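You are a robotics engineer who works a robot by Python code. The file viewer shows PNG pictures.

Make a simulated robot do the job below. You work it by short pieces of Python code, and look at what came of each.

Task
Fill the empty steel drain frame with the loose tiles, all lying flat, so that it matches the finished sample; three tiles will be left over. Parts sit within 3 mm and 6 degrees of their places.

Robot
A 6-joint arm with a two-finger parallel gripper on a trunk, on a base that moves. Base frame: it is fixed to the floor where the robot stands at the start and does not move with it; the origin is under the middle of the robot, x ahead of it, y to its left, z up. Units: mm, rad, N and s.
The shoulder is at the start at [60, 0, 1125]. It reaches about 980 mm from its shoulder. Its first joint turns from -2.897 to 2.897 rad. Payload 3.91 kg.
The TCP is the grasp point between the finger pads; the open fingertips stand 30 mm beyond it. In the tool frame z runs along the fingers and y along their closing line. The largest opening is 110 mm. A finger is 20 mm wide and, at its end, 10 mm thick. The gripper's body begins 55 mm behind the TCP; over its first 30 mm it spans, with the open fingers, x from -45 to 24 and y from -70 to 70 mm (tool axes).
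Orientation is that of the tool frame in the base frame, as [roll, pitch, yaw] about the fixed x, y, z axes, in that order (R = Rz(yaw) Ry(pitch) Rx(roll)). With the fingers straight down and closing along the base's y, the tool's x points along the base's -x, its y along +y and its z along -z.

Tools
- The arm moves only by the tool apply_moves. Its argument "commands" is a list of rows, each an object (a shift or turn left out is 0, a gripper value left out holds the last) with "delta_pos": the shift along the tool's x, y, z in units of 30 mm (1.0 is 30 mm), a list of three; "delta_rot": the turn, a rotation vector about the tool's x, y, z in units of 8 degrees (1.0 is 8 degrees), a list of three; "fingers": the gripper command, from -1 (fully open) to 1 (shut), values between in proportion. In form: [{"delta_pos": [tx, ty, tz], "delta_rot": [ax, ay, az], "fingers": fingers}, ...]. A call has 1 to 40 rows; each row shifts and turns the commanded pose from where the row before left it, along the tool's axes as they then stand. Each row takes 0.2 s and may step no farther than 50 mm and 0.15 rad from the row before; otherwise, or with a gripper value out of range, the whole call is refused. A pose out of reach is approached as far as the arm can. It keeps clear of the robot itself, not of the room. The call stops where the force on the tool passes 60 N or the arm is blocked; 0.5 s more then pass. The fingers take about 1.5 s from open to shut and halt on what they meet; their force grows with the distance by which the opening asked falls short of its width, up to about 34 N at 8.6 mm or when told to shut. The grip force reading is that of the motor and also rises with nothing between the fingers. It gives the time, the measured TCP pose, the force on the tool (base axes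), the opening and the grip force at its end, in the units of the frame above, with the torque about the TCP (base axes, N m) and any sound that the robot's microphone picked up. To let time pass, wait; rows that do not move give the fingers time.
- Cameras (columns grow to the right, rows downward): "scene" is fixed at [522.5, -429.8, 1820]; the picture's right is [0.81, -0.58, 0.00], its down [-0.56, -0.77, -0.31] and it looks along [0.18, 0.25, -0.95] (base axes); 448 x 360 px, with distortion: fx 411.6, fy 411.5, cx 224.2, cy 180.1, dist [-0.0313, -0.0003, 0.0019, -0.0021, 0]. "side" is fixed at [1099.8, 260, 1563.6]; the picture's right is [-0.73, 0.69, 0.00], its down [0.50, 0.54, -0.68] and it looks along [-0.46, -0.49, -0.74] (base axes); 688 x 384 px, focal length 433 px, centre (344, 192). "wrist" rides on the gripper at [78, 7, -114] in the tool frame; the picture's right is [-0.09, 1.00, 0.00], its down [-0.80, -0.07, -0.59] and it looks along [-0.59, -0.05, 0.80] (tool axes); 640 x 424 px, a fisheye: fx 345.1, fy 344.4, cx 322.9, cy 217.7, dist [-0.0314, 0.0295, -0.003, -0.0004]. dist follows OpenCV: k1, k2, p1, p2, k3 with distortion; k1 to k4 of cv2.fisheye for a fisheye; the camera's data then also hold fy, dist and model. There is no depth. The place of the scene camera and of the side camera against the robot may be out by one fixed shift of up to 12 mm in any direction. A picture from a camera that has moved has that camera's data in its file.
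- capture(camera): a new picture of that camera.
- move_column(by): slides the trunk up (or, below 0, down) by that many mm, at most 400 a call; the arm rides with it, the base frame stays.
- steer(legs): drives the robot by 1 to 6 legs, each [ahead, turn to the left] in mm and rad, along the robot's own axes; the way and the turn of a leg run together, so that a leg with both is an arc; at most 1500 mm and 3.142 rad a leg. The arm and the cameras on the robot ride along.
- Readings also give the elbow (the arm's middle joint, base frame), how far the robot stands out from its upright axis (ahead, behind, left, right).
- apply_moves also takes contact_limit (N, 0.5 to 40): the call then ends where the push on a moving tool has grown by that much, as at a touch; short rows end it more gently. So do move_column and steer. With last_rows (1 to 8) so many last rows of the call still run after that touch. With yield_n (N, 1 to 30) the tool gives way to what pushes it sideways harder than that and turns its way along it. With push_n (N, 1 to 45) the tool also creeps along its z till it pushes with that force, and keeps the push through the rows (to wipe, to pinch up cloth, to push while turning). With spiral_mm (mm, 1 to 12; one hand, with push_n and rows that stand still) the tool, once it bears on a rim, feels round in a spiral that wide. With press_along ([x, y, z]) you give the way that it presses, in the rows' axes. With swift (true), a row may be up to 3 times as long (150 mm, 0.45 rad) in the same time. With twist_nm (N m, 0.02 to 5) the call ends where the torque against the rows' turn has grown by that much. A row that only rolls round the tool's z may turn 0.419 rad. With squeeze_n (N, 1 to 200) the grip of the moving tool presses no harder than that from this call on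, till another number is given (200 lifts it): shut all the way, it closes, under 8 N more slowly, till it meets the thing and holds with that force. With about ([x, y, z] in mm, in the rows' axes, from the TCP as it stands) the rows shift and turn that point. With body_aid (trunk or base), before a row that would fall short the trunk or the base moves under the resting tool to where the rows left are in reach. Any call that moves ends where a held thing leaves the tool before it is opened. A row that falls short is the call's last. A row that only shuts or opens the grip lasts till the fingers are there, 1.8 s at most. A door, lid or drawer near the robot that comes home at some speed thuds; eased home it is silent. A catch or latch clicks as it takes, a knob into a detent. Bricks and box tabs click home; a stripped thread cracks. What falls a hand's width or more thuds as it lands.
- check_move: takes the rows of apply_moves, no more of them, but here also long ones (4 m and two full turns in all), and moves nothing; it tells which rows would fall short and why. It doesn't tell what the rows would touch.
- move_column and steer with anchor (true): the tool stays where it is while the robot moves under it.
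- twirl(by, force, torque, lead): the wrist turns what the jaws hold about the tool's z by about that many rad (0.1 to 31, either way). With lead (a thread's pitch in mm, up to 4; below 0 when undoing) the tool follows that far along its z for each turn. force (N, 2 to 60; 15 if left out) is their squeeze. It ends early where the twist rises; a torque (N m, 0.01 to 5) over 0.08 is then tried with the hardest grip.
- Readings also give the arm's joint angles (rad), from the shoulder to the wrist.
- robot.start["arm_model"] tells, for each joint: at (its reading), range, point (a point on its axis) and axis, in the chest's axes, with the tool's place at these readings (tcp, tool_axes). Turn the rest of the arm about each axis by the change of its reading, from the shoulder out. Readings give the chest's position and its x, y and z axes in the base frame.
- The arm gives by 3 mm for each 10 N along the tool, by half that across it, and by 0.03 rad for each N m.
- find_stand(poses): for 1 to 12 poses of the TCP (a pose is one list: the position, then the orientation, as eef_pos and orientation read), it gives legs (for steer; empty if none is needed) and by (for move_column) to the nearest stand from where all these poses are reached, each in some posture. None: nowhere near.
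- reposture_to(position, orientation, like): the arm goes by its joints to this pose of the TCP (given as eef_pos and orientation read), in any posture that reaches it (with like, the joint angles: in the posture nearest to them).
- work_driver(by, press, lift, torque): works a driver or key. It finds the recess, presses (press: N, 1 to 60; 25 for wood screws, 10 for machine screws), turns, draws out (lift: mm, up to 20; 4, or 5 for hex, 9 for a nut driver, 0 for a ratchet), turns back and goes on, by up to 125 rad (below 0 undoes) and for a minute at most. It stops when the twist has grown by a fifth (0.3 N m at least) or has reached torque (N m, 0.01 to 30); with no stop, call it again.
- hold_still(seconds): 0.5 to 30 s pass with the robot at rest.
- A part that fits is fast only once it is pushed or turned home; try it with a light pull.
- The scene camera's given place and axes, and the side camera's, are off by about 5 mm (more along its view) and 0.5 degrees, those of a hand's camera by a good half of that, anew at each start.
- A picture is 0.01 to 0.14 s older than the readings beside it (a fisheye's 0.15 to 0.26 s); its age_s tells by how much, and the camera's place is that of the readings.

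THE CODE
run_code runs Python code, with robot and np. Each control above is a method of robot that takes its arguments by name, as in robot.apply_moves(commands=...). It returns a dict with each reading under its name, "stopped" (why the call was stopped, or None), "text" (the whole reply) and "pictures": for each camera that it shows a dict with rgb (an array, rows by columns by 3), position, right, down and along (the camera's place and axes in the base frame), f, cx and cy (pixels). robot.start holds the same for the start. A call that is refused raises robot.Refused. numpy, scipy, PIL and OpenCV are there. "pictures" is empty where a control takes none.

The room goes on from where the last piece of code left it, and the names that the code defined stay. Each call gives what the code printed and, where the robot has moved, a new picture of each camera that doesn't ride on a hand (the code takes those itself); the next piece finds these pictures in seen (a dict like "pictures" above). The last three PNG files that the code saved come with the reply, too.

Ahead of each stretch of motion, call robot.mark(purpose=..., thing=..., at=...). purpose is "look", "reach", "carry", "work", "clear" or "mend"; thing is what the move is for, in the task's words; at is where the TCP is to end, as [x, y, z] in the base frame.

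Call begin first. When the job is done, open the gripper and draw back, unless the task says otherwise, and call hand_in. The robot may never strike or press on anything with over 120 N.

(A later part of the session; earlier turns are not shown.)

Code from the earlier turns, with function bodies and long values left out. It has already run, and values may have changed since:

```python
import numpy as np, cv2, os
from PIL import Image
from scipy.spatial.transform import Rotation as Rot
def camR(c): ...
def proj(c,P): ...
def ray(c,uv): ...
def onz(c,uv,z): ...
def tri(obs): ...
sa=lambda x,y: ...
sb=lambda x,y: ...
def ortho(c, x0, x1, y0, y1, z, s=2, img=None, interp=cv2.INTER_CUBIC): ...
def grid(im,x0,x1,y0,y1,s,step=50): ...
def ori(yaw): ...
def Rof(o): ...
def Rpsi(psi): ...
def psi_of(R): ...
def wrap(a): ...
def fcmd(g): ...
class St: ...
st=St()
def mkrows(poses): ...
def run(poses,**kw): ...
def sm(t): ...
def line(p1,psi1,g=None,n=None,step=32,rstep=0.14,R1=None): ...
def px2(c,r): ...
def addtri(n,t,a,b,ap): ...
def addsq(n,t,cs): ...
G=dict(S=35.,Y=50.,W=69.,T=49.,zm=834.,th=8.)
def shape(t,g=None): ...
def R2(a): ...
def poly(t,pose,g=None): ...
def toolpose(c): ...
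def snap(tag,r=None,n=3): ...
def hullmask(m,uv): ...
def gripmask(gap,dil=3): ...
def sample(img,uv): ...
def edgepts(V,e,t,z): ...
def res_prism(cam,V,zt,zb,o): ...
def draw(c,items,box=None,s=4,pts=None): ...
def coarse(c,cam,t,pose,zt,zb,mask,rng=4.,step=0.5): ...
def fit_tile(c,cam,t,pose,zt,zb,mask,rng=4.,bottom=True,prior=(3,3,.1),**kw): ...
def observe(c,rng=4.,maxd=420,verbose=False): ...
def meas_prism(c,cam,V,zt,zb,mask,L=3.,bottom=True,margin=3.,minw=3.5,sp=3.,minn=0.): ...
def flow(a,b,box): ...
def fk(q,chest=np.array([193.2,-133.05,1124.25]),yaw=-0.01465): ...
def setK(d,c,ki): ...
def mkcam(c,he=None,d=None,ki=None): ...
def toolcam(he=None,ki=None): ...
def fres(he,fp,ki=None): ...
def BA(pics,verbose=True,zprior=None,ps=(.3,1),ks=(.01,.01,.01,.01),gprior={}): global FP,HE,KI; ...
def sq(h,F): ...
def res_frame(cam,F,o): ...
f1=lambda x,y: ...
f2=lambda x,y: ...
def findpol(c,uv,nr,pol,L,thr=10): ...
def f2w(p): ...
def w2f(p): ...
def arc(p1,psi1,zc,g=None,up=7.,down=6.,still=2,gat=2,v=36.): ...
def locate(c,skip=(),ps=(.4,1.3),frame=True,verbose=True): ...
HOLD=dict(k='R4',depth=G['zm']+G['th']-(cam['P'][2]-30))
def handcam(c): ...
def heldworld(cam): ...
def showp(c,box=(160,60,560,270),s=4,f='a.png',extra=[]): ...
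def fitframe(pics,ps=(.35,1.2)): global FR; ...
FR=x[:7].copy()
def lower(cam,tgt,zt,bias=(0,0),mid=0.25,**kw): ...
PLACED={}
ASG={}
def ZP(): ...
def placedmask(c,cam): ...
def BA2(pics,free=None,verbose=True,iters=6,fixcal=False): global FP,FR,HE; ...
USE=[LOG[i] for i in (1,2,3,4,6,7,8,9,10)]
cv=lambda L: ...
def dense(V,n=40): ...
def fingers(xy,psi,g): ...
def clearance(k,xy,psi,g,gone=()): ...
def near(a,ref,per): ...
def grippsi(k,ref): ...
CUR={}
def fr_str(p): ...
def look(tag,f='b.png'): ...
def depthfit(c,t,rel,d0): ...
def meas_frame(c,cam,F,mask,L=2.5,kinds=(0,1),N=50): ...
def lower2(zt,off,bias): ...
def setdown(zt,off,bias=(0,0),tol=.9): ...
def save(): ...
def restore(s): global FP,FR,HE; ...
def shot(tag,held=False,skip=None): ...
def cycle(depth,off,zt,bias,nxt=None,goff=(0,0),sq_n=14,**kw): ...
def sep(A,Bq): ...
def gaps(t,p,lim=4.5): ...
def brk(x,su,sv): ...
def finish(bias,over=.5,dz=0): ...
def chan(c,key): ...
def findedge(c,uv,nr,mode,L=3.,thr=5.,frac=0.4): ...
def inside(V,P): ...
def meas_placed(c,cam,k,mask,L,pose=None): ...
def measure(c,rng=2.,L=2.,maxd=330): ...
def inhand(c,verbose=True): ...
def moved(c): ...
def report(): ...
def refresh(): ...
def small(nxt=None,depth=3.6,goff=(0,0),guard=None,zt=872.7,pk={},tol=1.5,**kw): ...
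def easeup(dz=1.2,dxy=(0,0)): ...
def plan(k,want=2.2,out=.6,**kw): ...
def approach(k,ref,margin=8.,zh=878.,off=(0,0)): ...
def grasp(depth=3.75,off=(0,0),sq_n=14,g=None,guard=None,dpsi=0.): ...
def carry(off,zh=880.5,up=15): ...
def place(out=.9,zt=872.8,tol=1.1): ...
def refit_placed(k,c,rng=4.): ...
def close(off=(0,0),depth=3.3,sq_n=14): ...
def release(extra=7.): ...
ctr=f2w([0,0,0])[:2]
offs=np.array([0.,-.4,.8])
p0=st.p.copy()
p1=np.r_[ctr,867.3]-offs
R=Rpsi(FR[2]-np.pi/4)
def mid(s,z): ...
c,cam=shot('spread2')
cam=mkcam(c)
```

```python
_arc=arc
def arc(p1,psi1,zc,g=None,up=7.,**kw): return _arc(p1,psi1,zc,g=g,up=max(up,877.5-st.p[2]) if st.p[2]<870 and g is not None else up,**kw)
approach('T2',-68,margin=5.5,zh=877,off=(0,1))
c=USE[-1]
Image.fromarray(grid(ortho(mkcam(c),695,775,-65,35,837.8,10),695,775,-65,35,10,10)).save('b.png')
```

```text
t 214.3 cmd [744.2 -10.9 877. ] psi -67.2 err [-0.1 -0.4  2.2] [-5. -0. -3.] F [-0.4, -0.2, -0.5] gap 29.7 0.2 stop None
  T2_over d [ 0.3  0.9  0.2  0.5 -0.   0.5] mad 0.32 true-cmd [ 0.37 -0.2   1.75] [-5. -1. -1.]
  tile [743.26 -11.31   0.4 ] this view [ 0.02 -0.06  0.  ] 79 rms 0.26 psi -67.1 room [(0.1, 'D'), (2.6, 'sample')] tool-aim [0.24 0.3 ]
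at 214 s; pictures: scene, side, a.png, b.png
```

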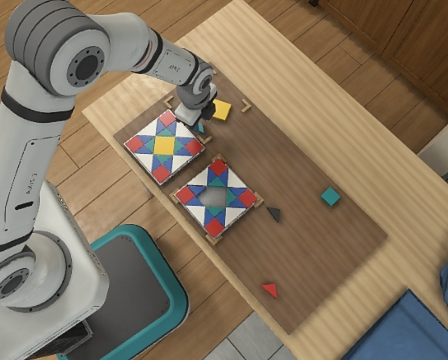

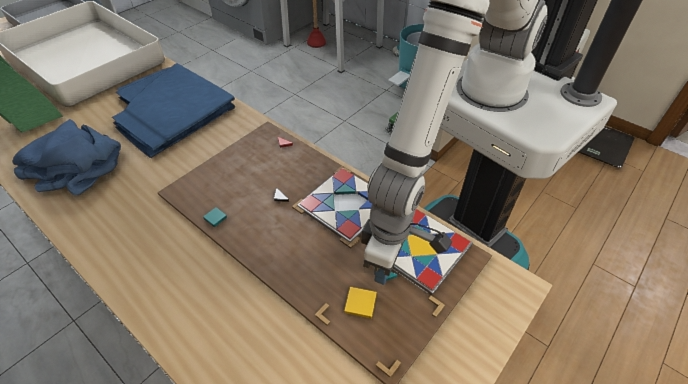

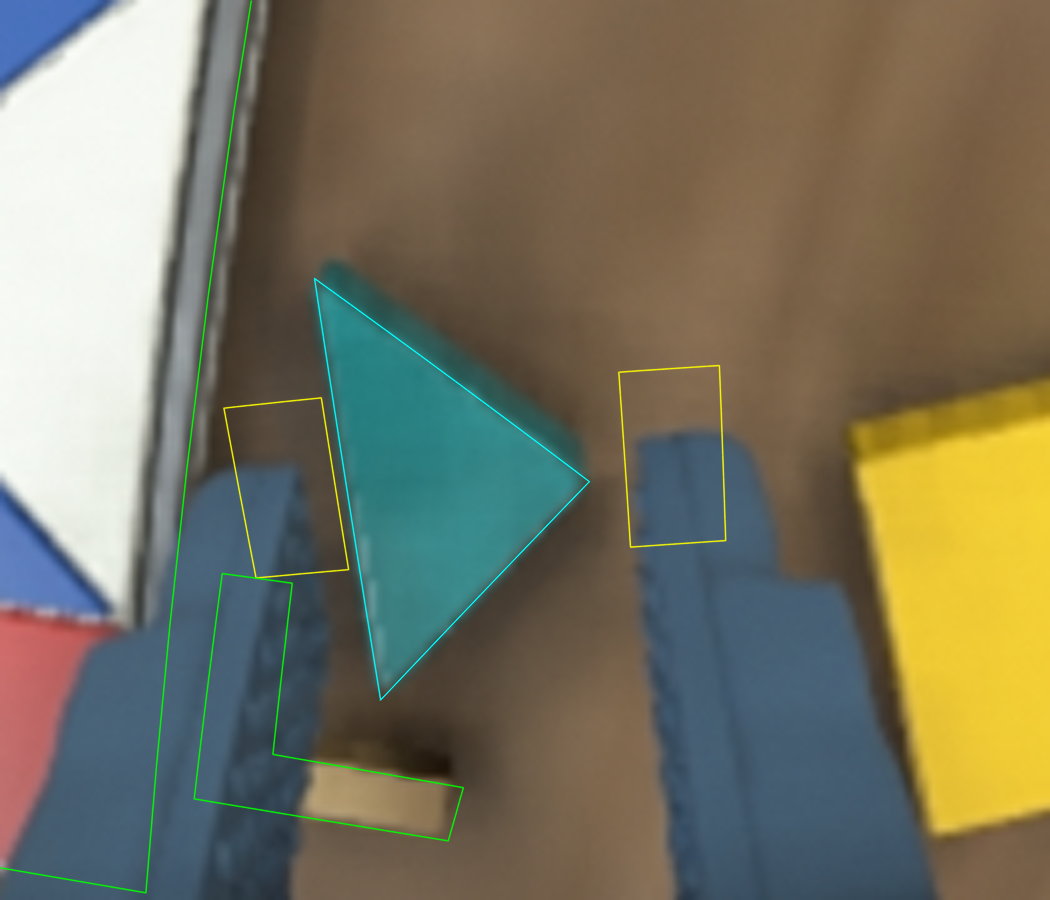

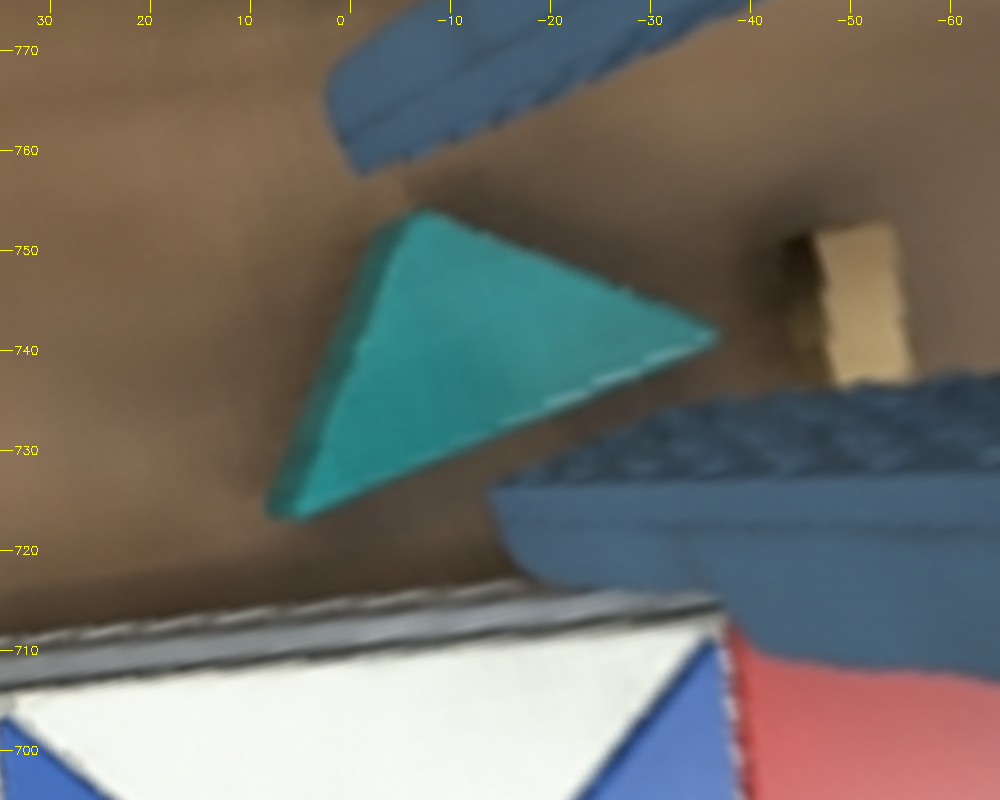

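```python
try:
    gap=grasp(3.3,off=(-1,1.1),guard=3)
    c=USE[-1]
    Image.fromarray(draw(c,[(handcam(c),poly('T',HOLD['rel']),-30+HOLD['depth'],(0,255,255))],(240,85,400,250),5,c['ho'][:,3:5])).save('b.png')
except RuntimeError as ex:
    c,cam=shot('T2_touch');depth=G['zm']+G['th']-(cam['P'][2]-30);print('depth',depth,cam['P'])
    if depth>2.5: close((-1,1.1),depth)
```

```text
t 215.3 cmd [743.5  -9.8 862.7] psi -67.1 err [-0.   0.4  1.9] [-5. -0. -4.] F [0.0, 0.0, 0.0] gap 29.7 0.0 stop None
t 216.3 cmd [743.5  -9.8 862.7] psi -67.1 err [0.2 0.4 1.5] [-5. -0. -2.] F [-0.7, 0.0, 1.2] gap 23.2 12.6 stop None
  inhand [1.45 0.04] free fit -0.94 deg 71 rms 0.53
  T2_grip d [0.2 0.3 0.3 0.  0.  0.2] mad 0.39 true-cmd [ 0.6  -0.14  1.  ] [-4. -1. -1.]
  depth 4.05
  inhand [1.04 0.05] free fit -0.98 deg 70 rms 0.55
at 216 s; pictures: scene, side, b.png
```

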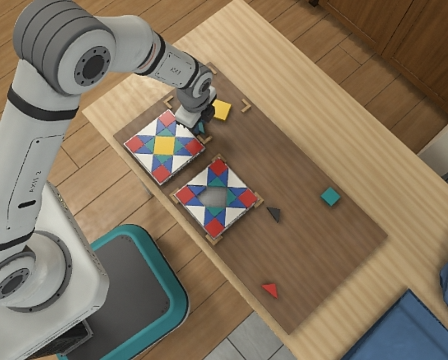

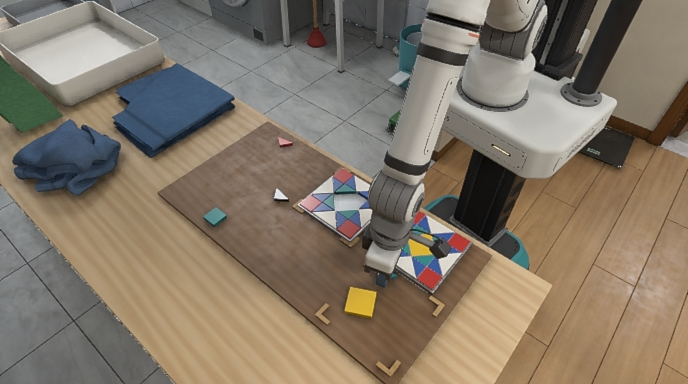

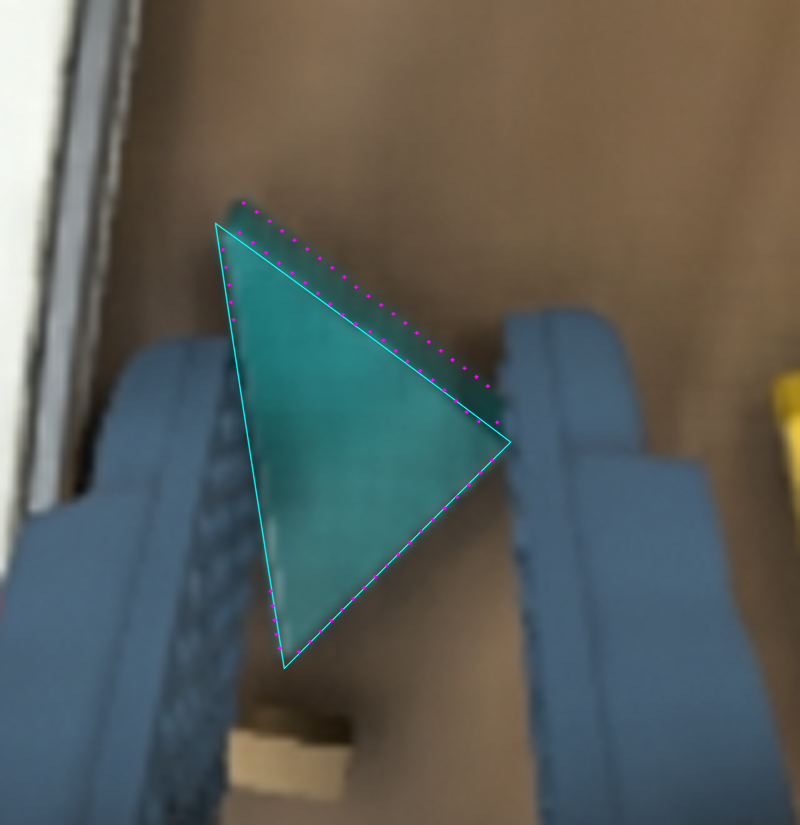

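```python
ok=place(out=.6,zt=873.2,tol=1.2)
c=USE[-1];cam=mkcam(c)
if ok:
    showp(c,(160,40,520,260),3,'c.png',extra=[(cam,poly(T['t'],T['pose']),ZP(),(255,255,0)) for T in PLACED.values()]);print(gaps('Y',ASG['Y']))
```

```text
plan T2 bias [-0.6  0.6] {'R3': 0.89, 'W2': 2.41, 'W3': 2.17, 'B3': 2.16, 'B1': -1.28, 'B7': 2.43, 'B2': 2.03, 'T1': 2.41} off [ 2.5 -3. ] {'B1': 2.32, 'T1': 2.2}
t 221.2 cmd [ 641.5 -175.3  880.5] psi 51.6 err [-0.9  1.   1.5] [-3.  3. -2.] F [0.7, -0.3, -0.5] gap 23.2 12.4 stop None
  inhand [0.84 0.26] free fit -0.54 deg 58 rms 0.41
  T2_hover d [ 0.  -0.2 -0.1 -0.  -0.8  1.2] mad 0.27 true-cmd [-0.6   0.97  0.91] [-3.  3. -1.]
  held - place (1.61, -2.03, 0.07 deg) bottom z 846.5 tips z 851.4 mean F [0.11, -0.48, -0.33]
  apparent slip -0.38 size fit (array([0.86, 0.25, 1.56, 4.14]), np.float64(0.41))
  lower via [ 0.99 -0.86] to [-2.49  2.37] dz -8.2 turn -0.07
t 222.6 cmd [ 639.  -173.   872.3] psi 51.6 err [0.2 0.7 0.4] [-3.  3. -1.] F [-0.4, -0.1, -0.5] gap 23.2 12.5 stop None
  inhand [0.88 0.2 ] free fit -0.70 deg 56 rms 0.39
  T2_low d [ 0.6 -0.6  0.7 -0.9 -1.9  0.8] mad 0.27 true-cmd [0.43 0.63 0.99] [-4.  1. -0.]
   R3 seems shifted by [-0.19 -0.79] -0.0 deg
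  held - place (0.49, 0.07, 0.03 deg) bottom z 838.4 tips z 843.3 mean F [-0.36, -0.18, 0.06]
  NOT OK
at 223 s; pictures: scene, side, b.png
```

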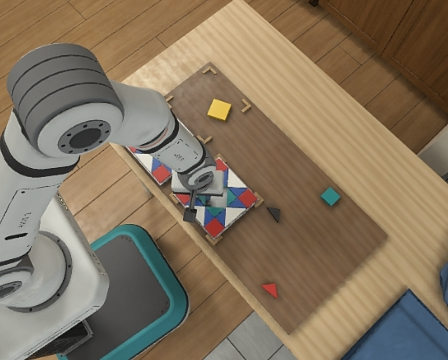

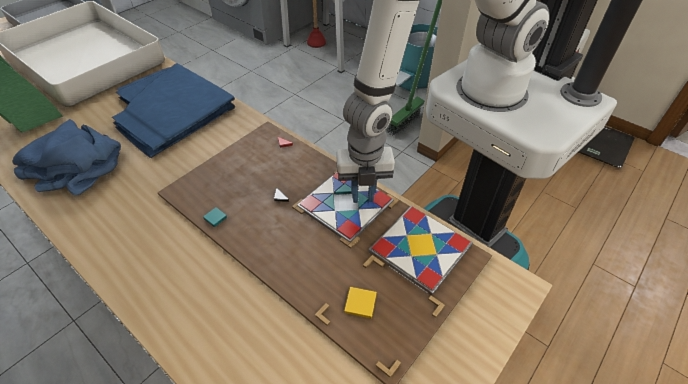

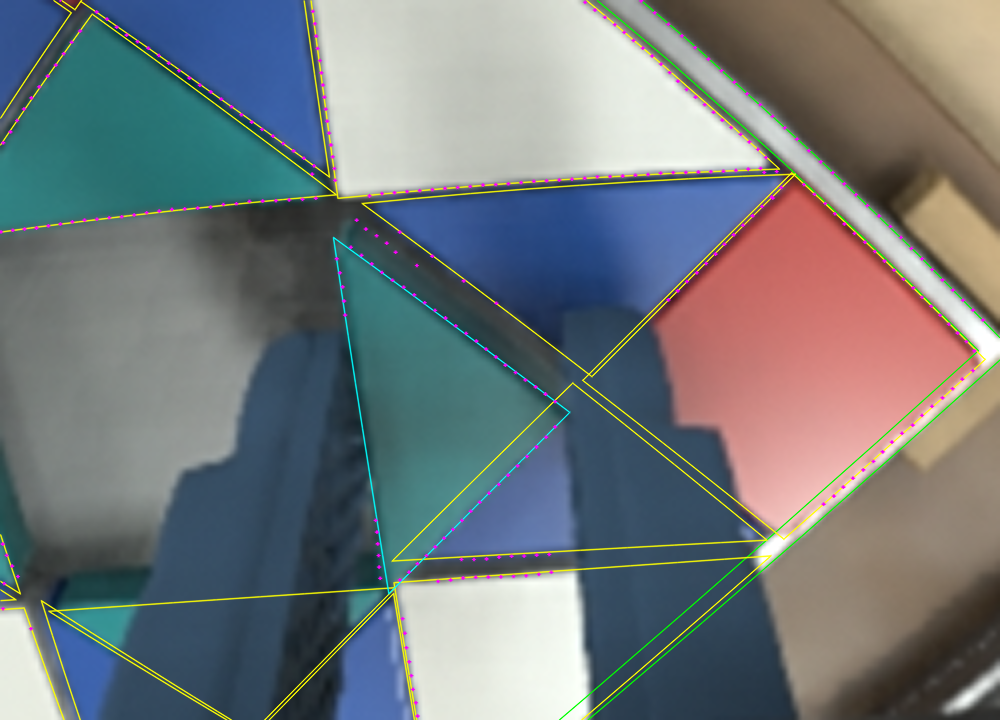

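```python
e=finish((-.6,.6),0.0,dz=-.4)
if np.hypot(*e[:2])<2.0:
    release()
    c=USE[-1];cam=mkcam(c)
    showp(c,(160,40,520,260),3,'c.png',extra=[(cam,poly(T['t'],T['pose']),ZP(),(255,255,0)) for T in PLACED.values()]);print(gaps('Y',ASG['Y']))
```

```text
finish [-1.15  0.41 -0.4 ]
t 223.2 cmd [ 637.8 -172.6  871.9] psi 51.6 err [-0.3  0.3  0.4] [-3.  3. -1.] F [0.8, -0.5, -0.1] gap 23.2 12.0 stop None
  inhand [0.91 0.18] free fit -0.72 deg 61 rms 0.30
  T22_low d [ 0.2 -0.   0.1  0.2 -0.9  0.4] mad 0.25 true-cmd [0.61 0.98 0.19] [-3.  2. -0.]
  held - place (-0.35, 0.97, -0.01 deg) bottom z 837.2 tips z 842.1 mean F [0.27, 0.07, -0.67]
t 224.6 cmd [ 637.8 -172.6  871.9] psi 51.6 err [-1.2  1.1  0.5] [-3.  3. -1.] F [-0.6, 1.1, 0.3] gap 31.5 0.4 stop None
  T2_rel d [ 1.2 -0.7  0.2 -0.8 -2.5  0.6] mad 0.27 true-cmd [-0.21  0.74 -0.04] [-3.  2.  0.]
  refit T2 (-1.04, -1.57, -0.63 deg)
  placed: R4 -0.7 -0.3 0.1; R2 -0.1 0.1 0.1; R3 -0.9 -0.6 0.0; R1 -0.3 0.0 0.0; W1 -1.0 0.7 0.0; W2 0.5 0.3 0.2; W4 0.3 0.4 0.1; W3 -0.3 -0.2 -0.1; B3 -1.8 0.9 0.2; B4 0.9 0.1 0.1; B8 -0.2 -0.1 -0.6; B1 -0.6 -1.4 -0.8; B5 -1.9 0.3 -0.9; B7 -1.9 -1.3 0.2; B2 0.6 1.6 0.1; B6 -1.2 -0.4 -0.2; T4 -0.2 0.1 0.1; T1 -2.3 0.5 -1.0; T3 -0.2 2.1 0.0; T2 -1.0 -1.6 -0.6
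{'W1': 1.22, 'W2': 1.61, 'W4': 1.48, 'W3': 1.43, 'B3': 3.69, 'B4': 2.44, 'B8': 1.81, 'B1': 1.08, 'B5': 0.5, 'B7': 4.07, 'B2': 3.36, 'B6': 2.97, 'T4': 0.8, 'T1': 1.94, 'T3': 2.37, 'T2': 0.41}
at 225 s; pictures: scene, side, b.png, c.png
```

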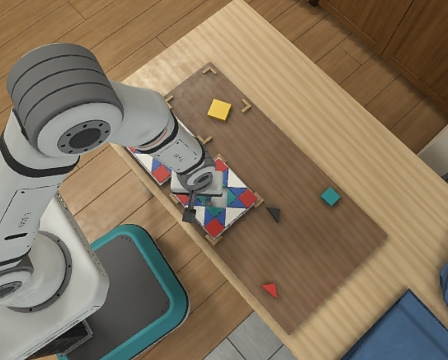

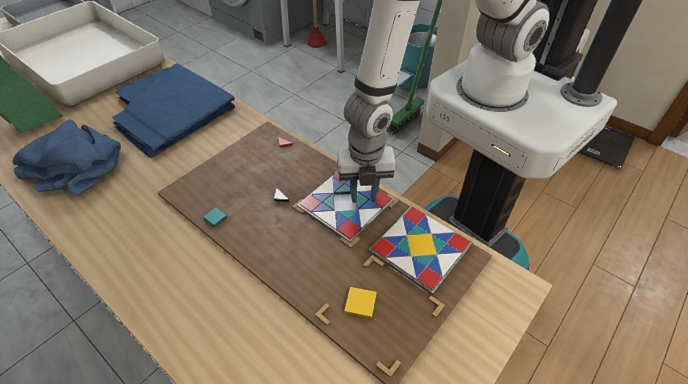

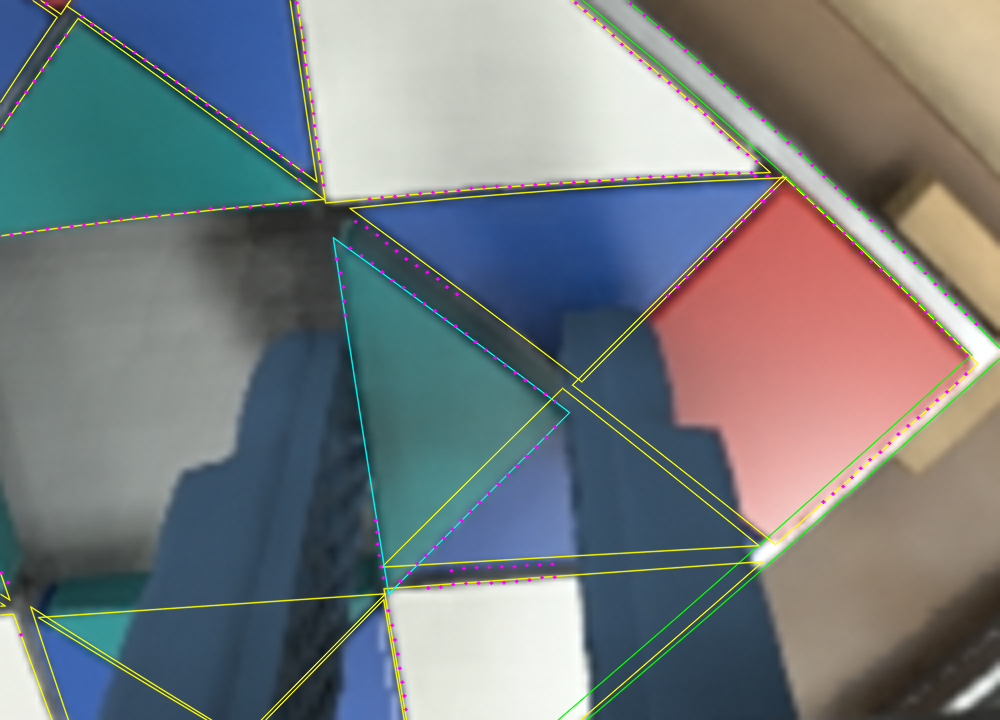

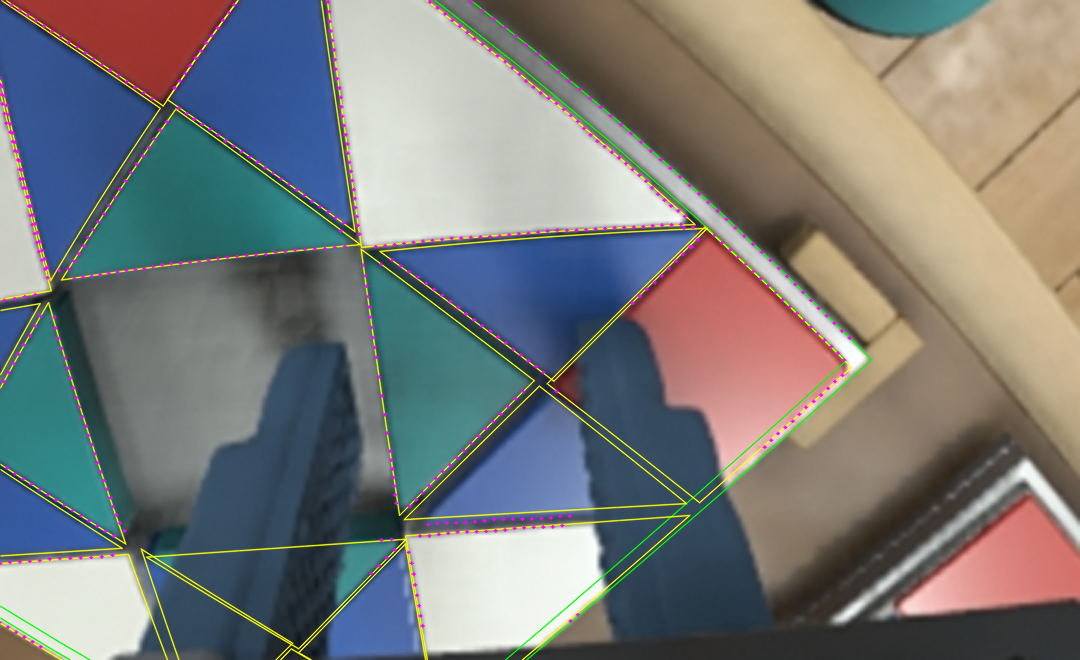

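```python
ctr=f2w([.35,-.35,0])[:2];offs=np.array([0.,.6,.7])
robot.mark(purpose='mend',thing='teal triangle tile',at=[*map(float,ctr),867.])
p0=st.p.copy();p1=np.r_[ctr,867.3]-offs;R=Rpsi(FR[2]+np.pi/4)
run([(mid(0,877),st.R,None),(mid(.25,880),R,22),(mid(.7,880),R,None),(mid(.97,878),R,None),(mid(1,875),R,None),(mid(1,875),R,None)])
r=run([(mid(1,871),R,None),(p1,R,None),(p1,R,None),(p1,R,None)],contact_limit=4)
c,cam=shot('spread3');pf=w2f(np.r_[cam['P'][:2],psi_of(cam['R'])]);print(fr_str(pf),cam['P'][2],'toward T2',(pf[1]-pf[0])/np.sqrt(2))
for k in ('B1','B5'): refit_placed(k,c,2.5)
report();cam=mkcam(c)
showp(c,(160,40,500,260),3,'c.png',extra=[(cam,poly(T['t'],T['pose']),ZP(),(255,255,0)) for T in PLACED.values()])
```

```text
t 225.9 cmd [ 669.4 -196.4  875. ] psi 51.4 err [-2.4  0.2  1.2] [-3.  3. -2.] F [-0.3, -0.2, 0.5] gap 21.5 0.1 stop None
t 226.9 cmd [ 669.4 -196.4  866.6] psi 51.4 err [-3.6  1.3  2.4] [-3.  2. -2.] F [-0.4, -0.3, -0.4] gap 21.5 0.1 stop None
  spread3 d [ 0.8 -0.1 -1.   0.  -0.1  1. ] mad 0.32 true-cmd [-1.76  1.7   0.79] [-2.  2. -1.]
(-1.26, 0.95, 44.96 deg) 867.3870946993746 toward T2 1.5625828376951558
  refit B1 (-1.38, 1.30, -0.22 deg)
  refit B5 (-2.13, 2.15, 5.06 deg)
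  placed: R4 -0.7 -0.3 0.1; R2 -0.1 0.1 0.1; R3 -0.8 -0.4 0.1; R1 -0.2 0.0 0.0; W1 -1.0 0.7 -0.0; W2 0.5 0.3 0.2; W4 0.3 0.4 0.1; W3 -0.3 -0.2 -0.1; B3 -1.8 0.9 0.2; B4 0.9 -0.0 0.1; B8 -0.2 -0.1 -0.6; B1 -1.4 1.3 -0.2; B5 -2.1 2.2 5.1; B7 -1.9 -1.3 0.1; B2 0.6 1.6 0.1; B6 -1.2 -0.4 -0.2; T4 -0.2 0.1 0.1; T1 -2.3 0.4 -1.0; T3 -0.3 1.9 -0.5; T2 -0.9 -1.5 -0.6
at 227 s; pictures: scene, side, c.png
```

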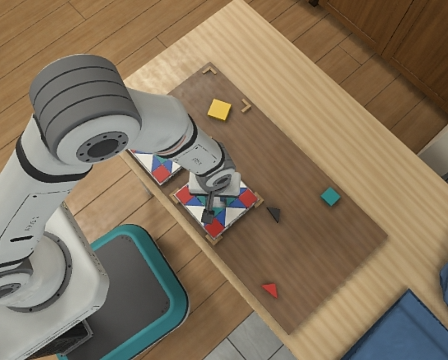

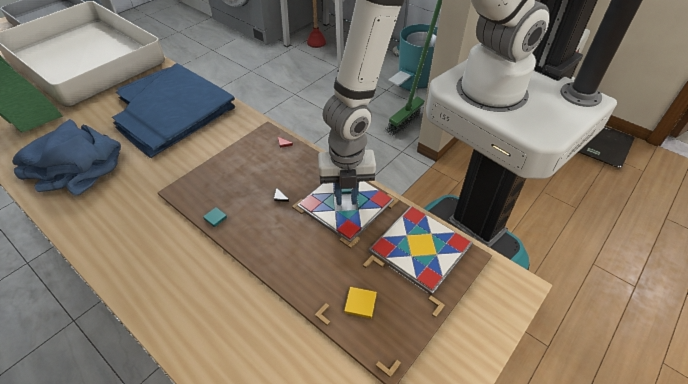

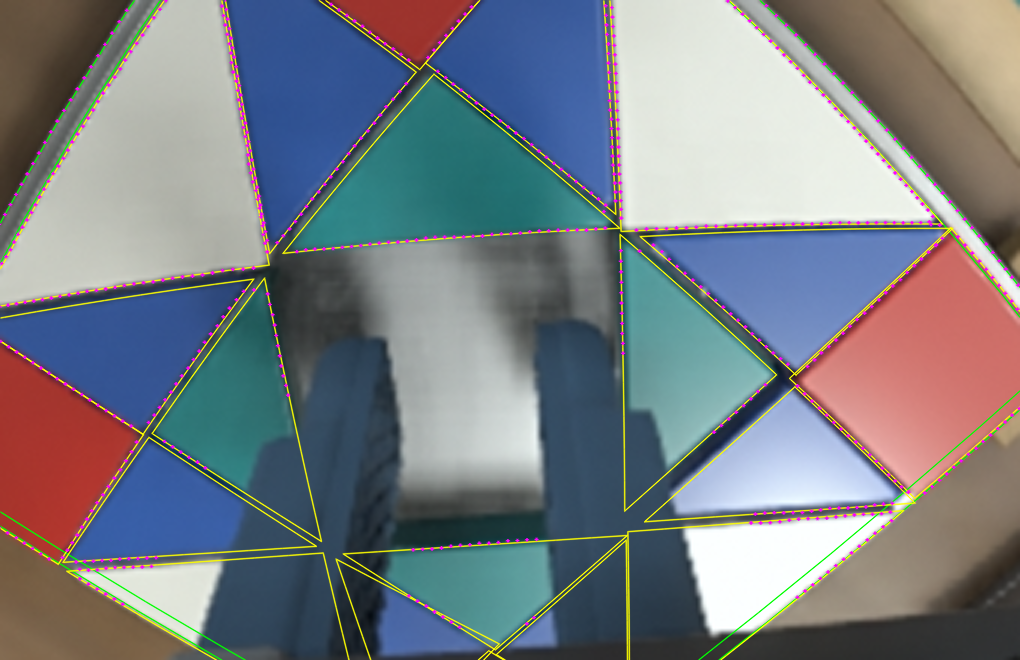

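```python
tags=[q['tag'] for q in USE]
PLACED['B5']['pose']=f2w(PLACED['B5']['tgt']+[-1.3,.4,-.012]);PLACED['B5']['p0']=PLACED['B5']['pose'].copy();PLACED['B5']['since']=tags.index('T3_rel')
PLACED['T3']['pose']=f2w(PLACED['T3']['tgt']+[-.2,2.1,0]);
for q in USE[tags.index('T3_rel'):]: measure(q,1.,2.)
BA2(USE,verbose=False);report()
d=np.r_[R2(FR[2])@(np.array([.3,-.3])-pf[:2])*.85,0];e=st.p+d
run([(e,st.R,None)]*3)
c,cam=shot('spread4');pf=w2f(np.r_[cam['P'][:2],psi_of(cam['R'])]);o=(pf[1]-pf[0])/np.sqrt(2);print(fr_str(pf),cam['P'][2],'toward T2',o)
half=min(25.95+.9-o,25.95+1.4+o,25.95+.9);g=2*(half-11.0);print('gap',g,'T2 out',half+o-25.95,'T4 out',half-o-25.95)
if half>26.4:
    run([(st.p,st.R,g+.2),(st.p,st.R,None),(st.p,st.R,None)])
    run([(st.p,st.R,25),(st.p,st.R,None)])
    c,cam=shot('spread5');refit_placed('T2',c,2);refit_placed('T4',c,2);report();cam=mkcam(c);print(gaps('Y',ASG['Y']))
showp(c,(160,40,500,260),3,'c.png',extra=[(cam,poly(T['t'],T['pose']),ZP(),(255,255,0)) for T in PLACED.values()])
```

```text
placed: R4 -0.7 -0.3 0.1; R2 -0.1 0.1 0.1; R3 -0.8 -0.4 0.1; R1 -0.2 0.0 0.0; W1 -1.0 0.7 -0.0; W2 0.5 0.3 0.2; W4 0.3 0.4 0.1; W3 -0.3 -0.2 -0.1; B3 -1.8 0.9 0.2; B4 0.9 -0.0 0.1; B8 -0.2 -0.1 -0.6; B1 -0.8 0.6 -0.1; B5 -1.5 0.2 -0.6; B7 -1.9 -1.3 0.1; B2 0.6 1.6 0.1; B6 -1.2 -0.4 -0.2; T4 -0.2 0.1 0.1; T1 -2.3 0.4 -1.0; T3 -0.3 1.9 -0.6; T2 -0.9 -1.5 -0.5
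t 227.6 cmd [ 670.8 -197.3  866.6] psi 51.4 err [-1.5  0.1  1.8] [-3.  2. -2.] F [-0.1, -0.5, 0.9] gap 21.5 0.1 stop None
  spread4 d [ 0.5  0.3 -0.8 -0.5 -0.7  1.4] mad 0.28 true-cmd [-1.1   1.43  0.34] [-3.  2. -1.]
(0.70, -0.45, 44.95 deg) 866.9385019774062 toward T2 -0.8136348079751734
gap 31.07273038404965 T2 out -0.22726961595034822 T4 out 1.3999999999999986
t 228.6 cmd [ 670.8 -197.3  866.6] psi 51.4 err [-1.1  0.7  2.6] [-3.  2. -2.] F [-0.4, 0.5, 0.3] gap 31.6 0.0 stop None
t 229.8 cmd [ 670.8 -197.3  866.6] psi 51.4 err [-1.6  1.   0. ] [-3.  3. -2.] F [0.5, 0.0, 0.5] gap 23.9 0.0 stop None
  spread5 d [-0.8 -0.1  0.5 -0.8 -0.1  1. ] mad 0.26 true-cmd [-2.32  1.25  0.58] [-4.  3. -2.]
  refit T2 (-0.96, -1.35, 0.28 deg)
  refit T4 (0.64, -1.18, -0.51 deg)
  placed: R4 -0.7 -0.4 0.1; R2 -0.1 0.0 0.1; R3 -0.8 -0.2 0.3; R1 -0.2 0.0 0.0; W1 -1.0 0.7 -0.0; W2 0.5 0.3 0.2; W4 0.3 0.4 0.1; W3 -0.3 -0.2 -0.1; B3 -1.9 1.0 0.2; B4 1.0 -0.1 0.1; B8 -0.2 -0.1 -0.6; B1 -0.6 0.6 0.2; B5 -1.5 0.2 -0.6; B7 -1.9 -1.3 0.1; B2 0.6 1.6 0.1; B6 -1.2 -0.4 -0.2; T4 0.6 -1.2 -0.5; T1 -2.3 0.4 -1.0; T3 -0.3 1.8 -0.6; T2 -1.0 -1.3 0.3
{'W1': 1.19, 'W2': 1.62, 'W4': 1.49, 'W3': 1.43, 'B3': 3.78, 'B4': 2.6, 'B8': 1.85, 'B1': 2.69, 'B5': 0.74, 'B7': 4.08, 'B2': 3.35, 'B6': 2.95, 'T4': 2.13, 'T1': 1.97, 'T3': 1.88, 'T2': 0.66}
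at 230 s; pictures: scene, side, c.png
```

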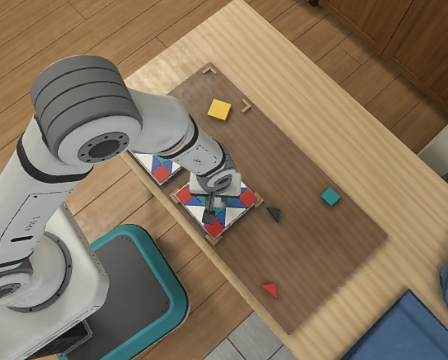

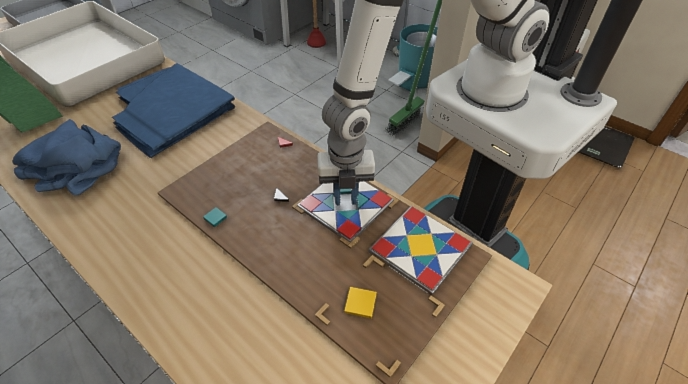

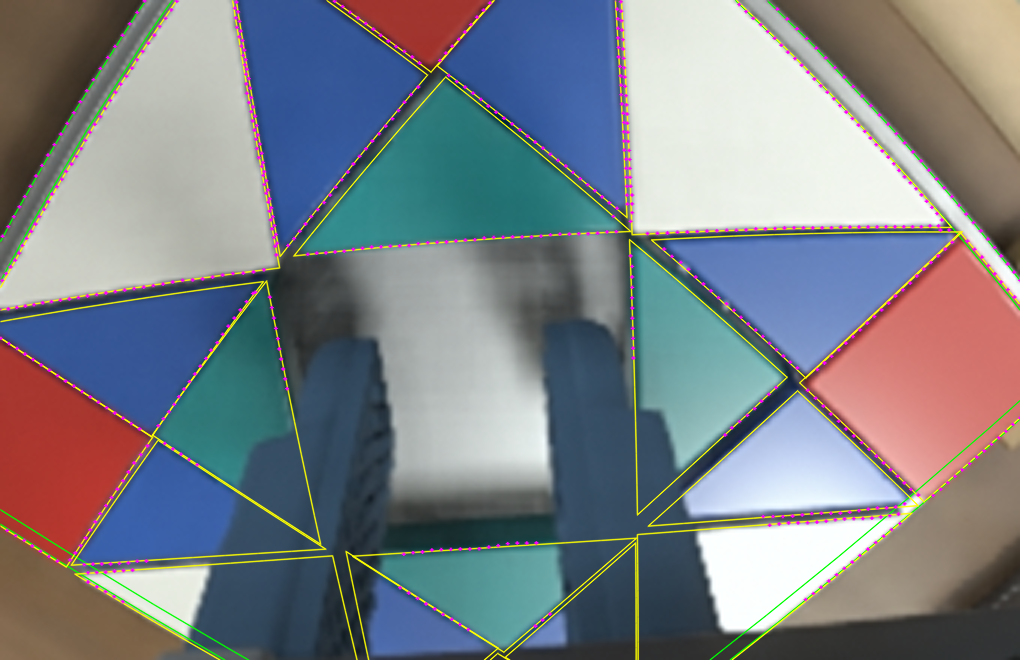

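```python
approach('Y',36,margin=8.5)
gap=grasp(3.7,sq_n=16)
print(gap)
if 48<gap<51 and HOLD['depth']>2.2:
    best=max(((min(gaps('Y',ASG['Y']+[a,b,0],9).values())-.03*np.hypot(a,b),a,b) for a in np.arange(-1,1.01,.2) for b in np.arange(-1.2,1.01,.2)))
    aim=np.array(best[1:]);print('aim',best,gaps('Y',ASG['Y']+np.r_[aim,0],2.5))
    carry(aim,zh=878.8,up=12)
    c=USE[-1];cam=mkcam(c)
    showp(c,(160,40,500,260),3,'b.png',extra=[(cam,poly(T['t'],T['pose']),ZP(),(255,255,0)) for T in PLACED.values()])
```

```text
t 232.7 cmd [814.   -2.5 878. ] psi 34.4 err [ 0.6 -0.8  1.3] [ 4. -2. -0.] F [0.0, 0.0, 0.6] gap 58.0 0.1 stop None
  Y_over d [-0.1  0.5  0.1  0.1  0.2  0.2] mad 0.25 true-cmd [ 0.67 -0.09  1.27] [ 3. -1.  0.]
  tile [813.98  -2.5    0.6 ] this view [ 0.01 -0.01 -0.  ] 145 rms 0.26 psi 34.4 room [(17.6, 'B'), (70.3, 'D')] tool-aim [ 0.51 -0.42]
t 234.6 cmd [813.3  -2.4 862.8] psi 34.4 err [-0.9 -0.7  1.6] [0. 0. 2.] F [-0.3, -1.1, 0.9] gap 49.6 15.6 stop None
  inhand [ 0.51 -0.07] free fit 0.22 deg 128 rms 0.32
  Y_grip d [0. 0. 0. 0. 0. 0.] mad nan true-cmd [-0.14  0.01  1.14] [0. 0. 2.]
  depth 3.83
  inhand [ 0.45 -0.06] free fit 0.25 deg 127 rms 0.32
49.6
aim (np.float64(0.898), np.float64(-2.220446049250313e-16), np.float64(-0.40000000000000013)) {'W1': 0.91, 'W2': 1.9, 'W4': 1.77, 'W3': 1.32, 'B4': 2.32, 'B8': 1.56, 'B5': 1.02, 'T4': 1.85, 'T1': 1.69, 'T3': 2.16, 'T2': 0.94}
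t 237.7 cmd [ 668.7 -196.3  878.8] psi 51.3 err [-1.6 -0.   0.4] [ 0.  0. -4.] F [0.2, -0.3, -0.5] gap 49.5 15.0 stop None
  inhand [ 0.45 -0.18] free fit 0.06 deg 127 rms 0.29
  Y_hover d [ 0.8  0.3 -0.8 -0.8 -0.8  1.4] mad 0.27 true-cmd [-0.08  0.54 -1.09] [-1.  0. -2.]
  held - place (0.06, 0.05, -0.19 deg) bottom z 842.5 tips z 847.7 mean F [-0.15, -0.04, -0.41]
  apparent slip -0.00 size fit (array([ 0.64, -0.22,  0.  ,  3.41]), np.float64(0.28))
at 238 s; pictures: scene, side, a.png, b.png
```

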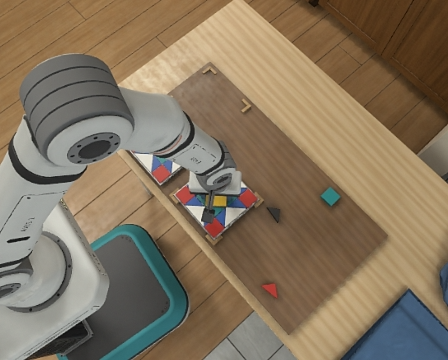

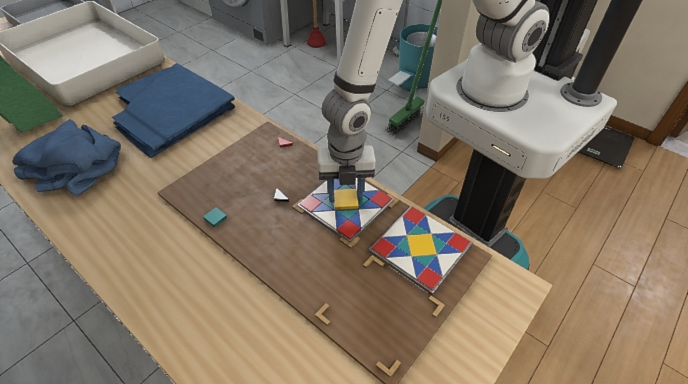

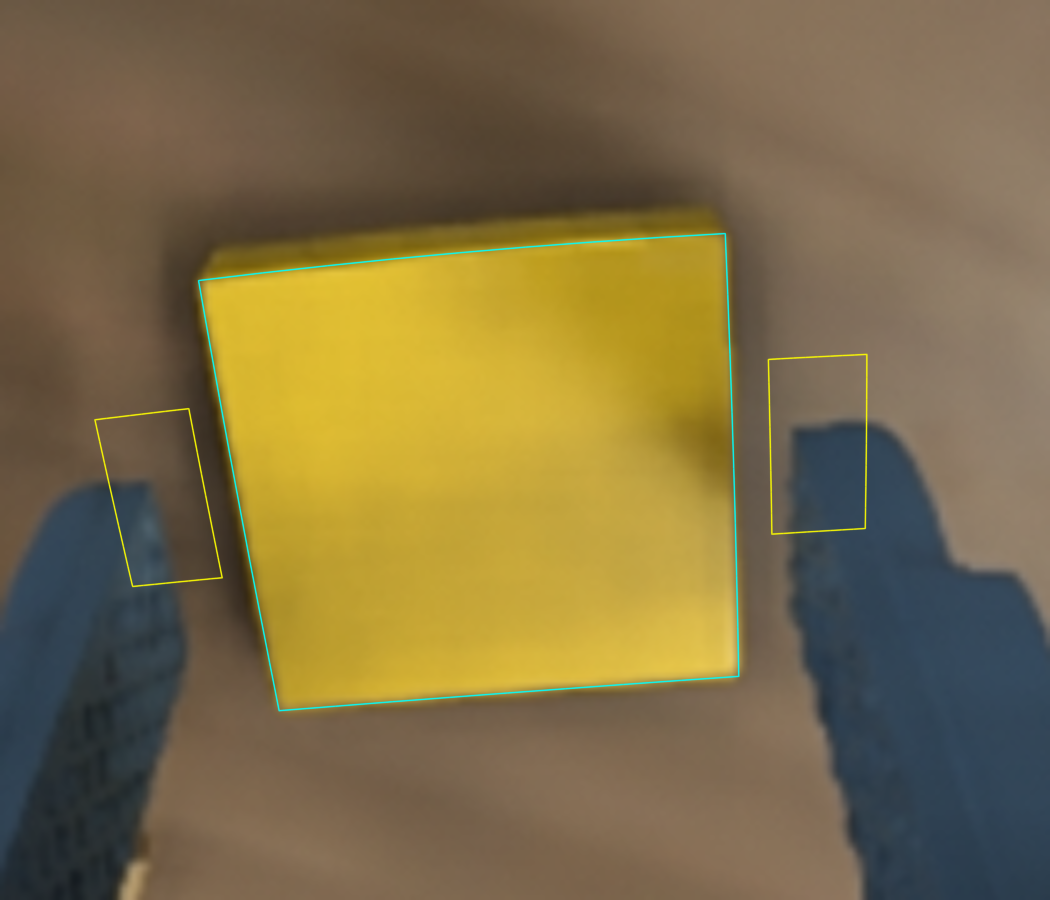

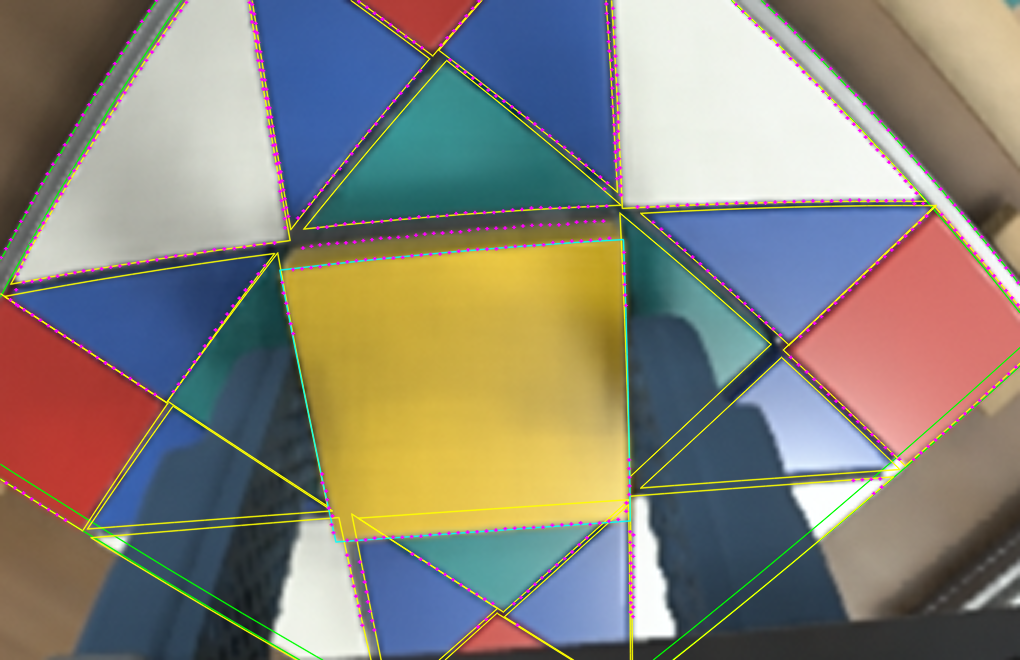

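```python
cam=CUR['cam'];d=np.r_[R2(FR[2])@np.array([.1,-.55]),873.0-cam['P'][2]];p0=st.p.copy();R=Rot.from_euler('z',np.radians(.15)).as_matrix()@st.R
CUR['p0']=p0
robot.mark(purpose='carry',thing='yellow square tile',at=(p0+d).tolist())
r=run([(p0+d*[1,1,.1],R,None),(p0+d*[1,1,.4],R,None),(p0+d*[1,1,.7],R,None),(p0+d,R,None),(p0+d,R,None),(p0+d,R,None)],contact_limit=3)
c,cam=look('Y_low')
showp(c,(160,40,500,260),3,'b.png',extra=[(cam,poly(T['t'],T['pose']),ZP(),(255,255,0)) for T in PLACED.values()])
Image.fromarray(draw(c,[],(220,90,410,240),6)).save('a.png')
```

```text
t 239.1 cmd [ 668.8 -196.8  874.1] psi 51.5 err [-0.4  0.3 -0.2] [ 0.  0. -7.] F [0.6, -0.1, -1.0] gap 49.5 16.0 stop None
  inhand [ 0.43 -0.13] free fit 0.13 deg 127 rms 0.39
  Y_low d [ 0.5  0.1  0.3 -0.8 -1.   1.5] mad 0.27 true-cmd [-0.01  0.28  0.57] [-0.  0. -5.]
  held - place (0.16, -0.72, -0.18 deg) bottom z 839.5 tips z 844.7 mean F [0.29, 0.14, -0.35]
at 239 s; pictures: scene, side, b.png, a.png
```

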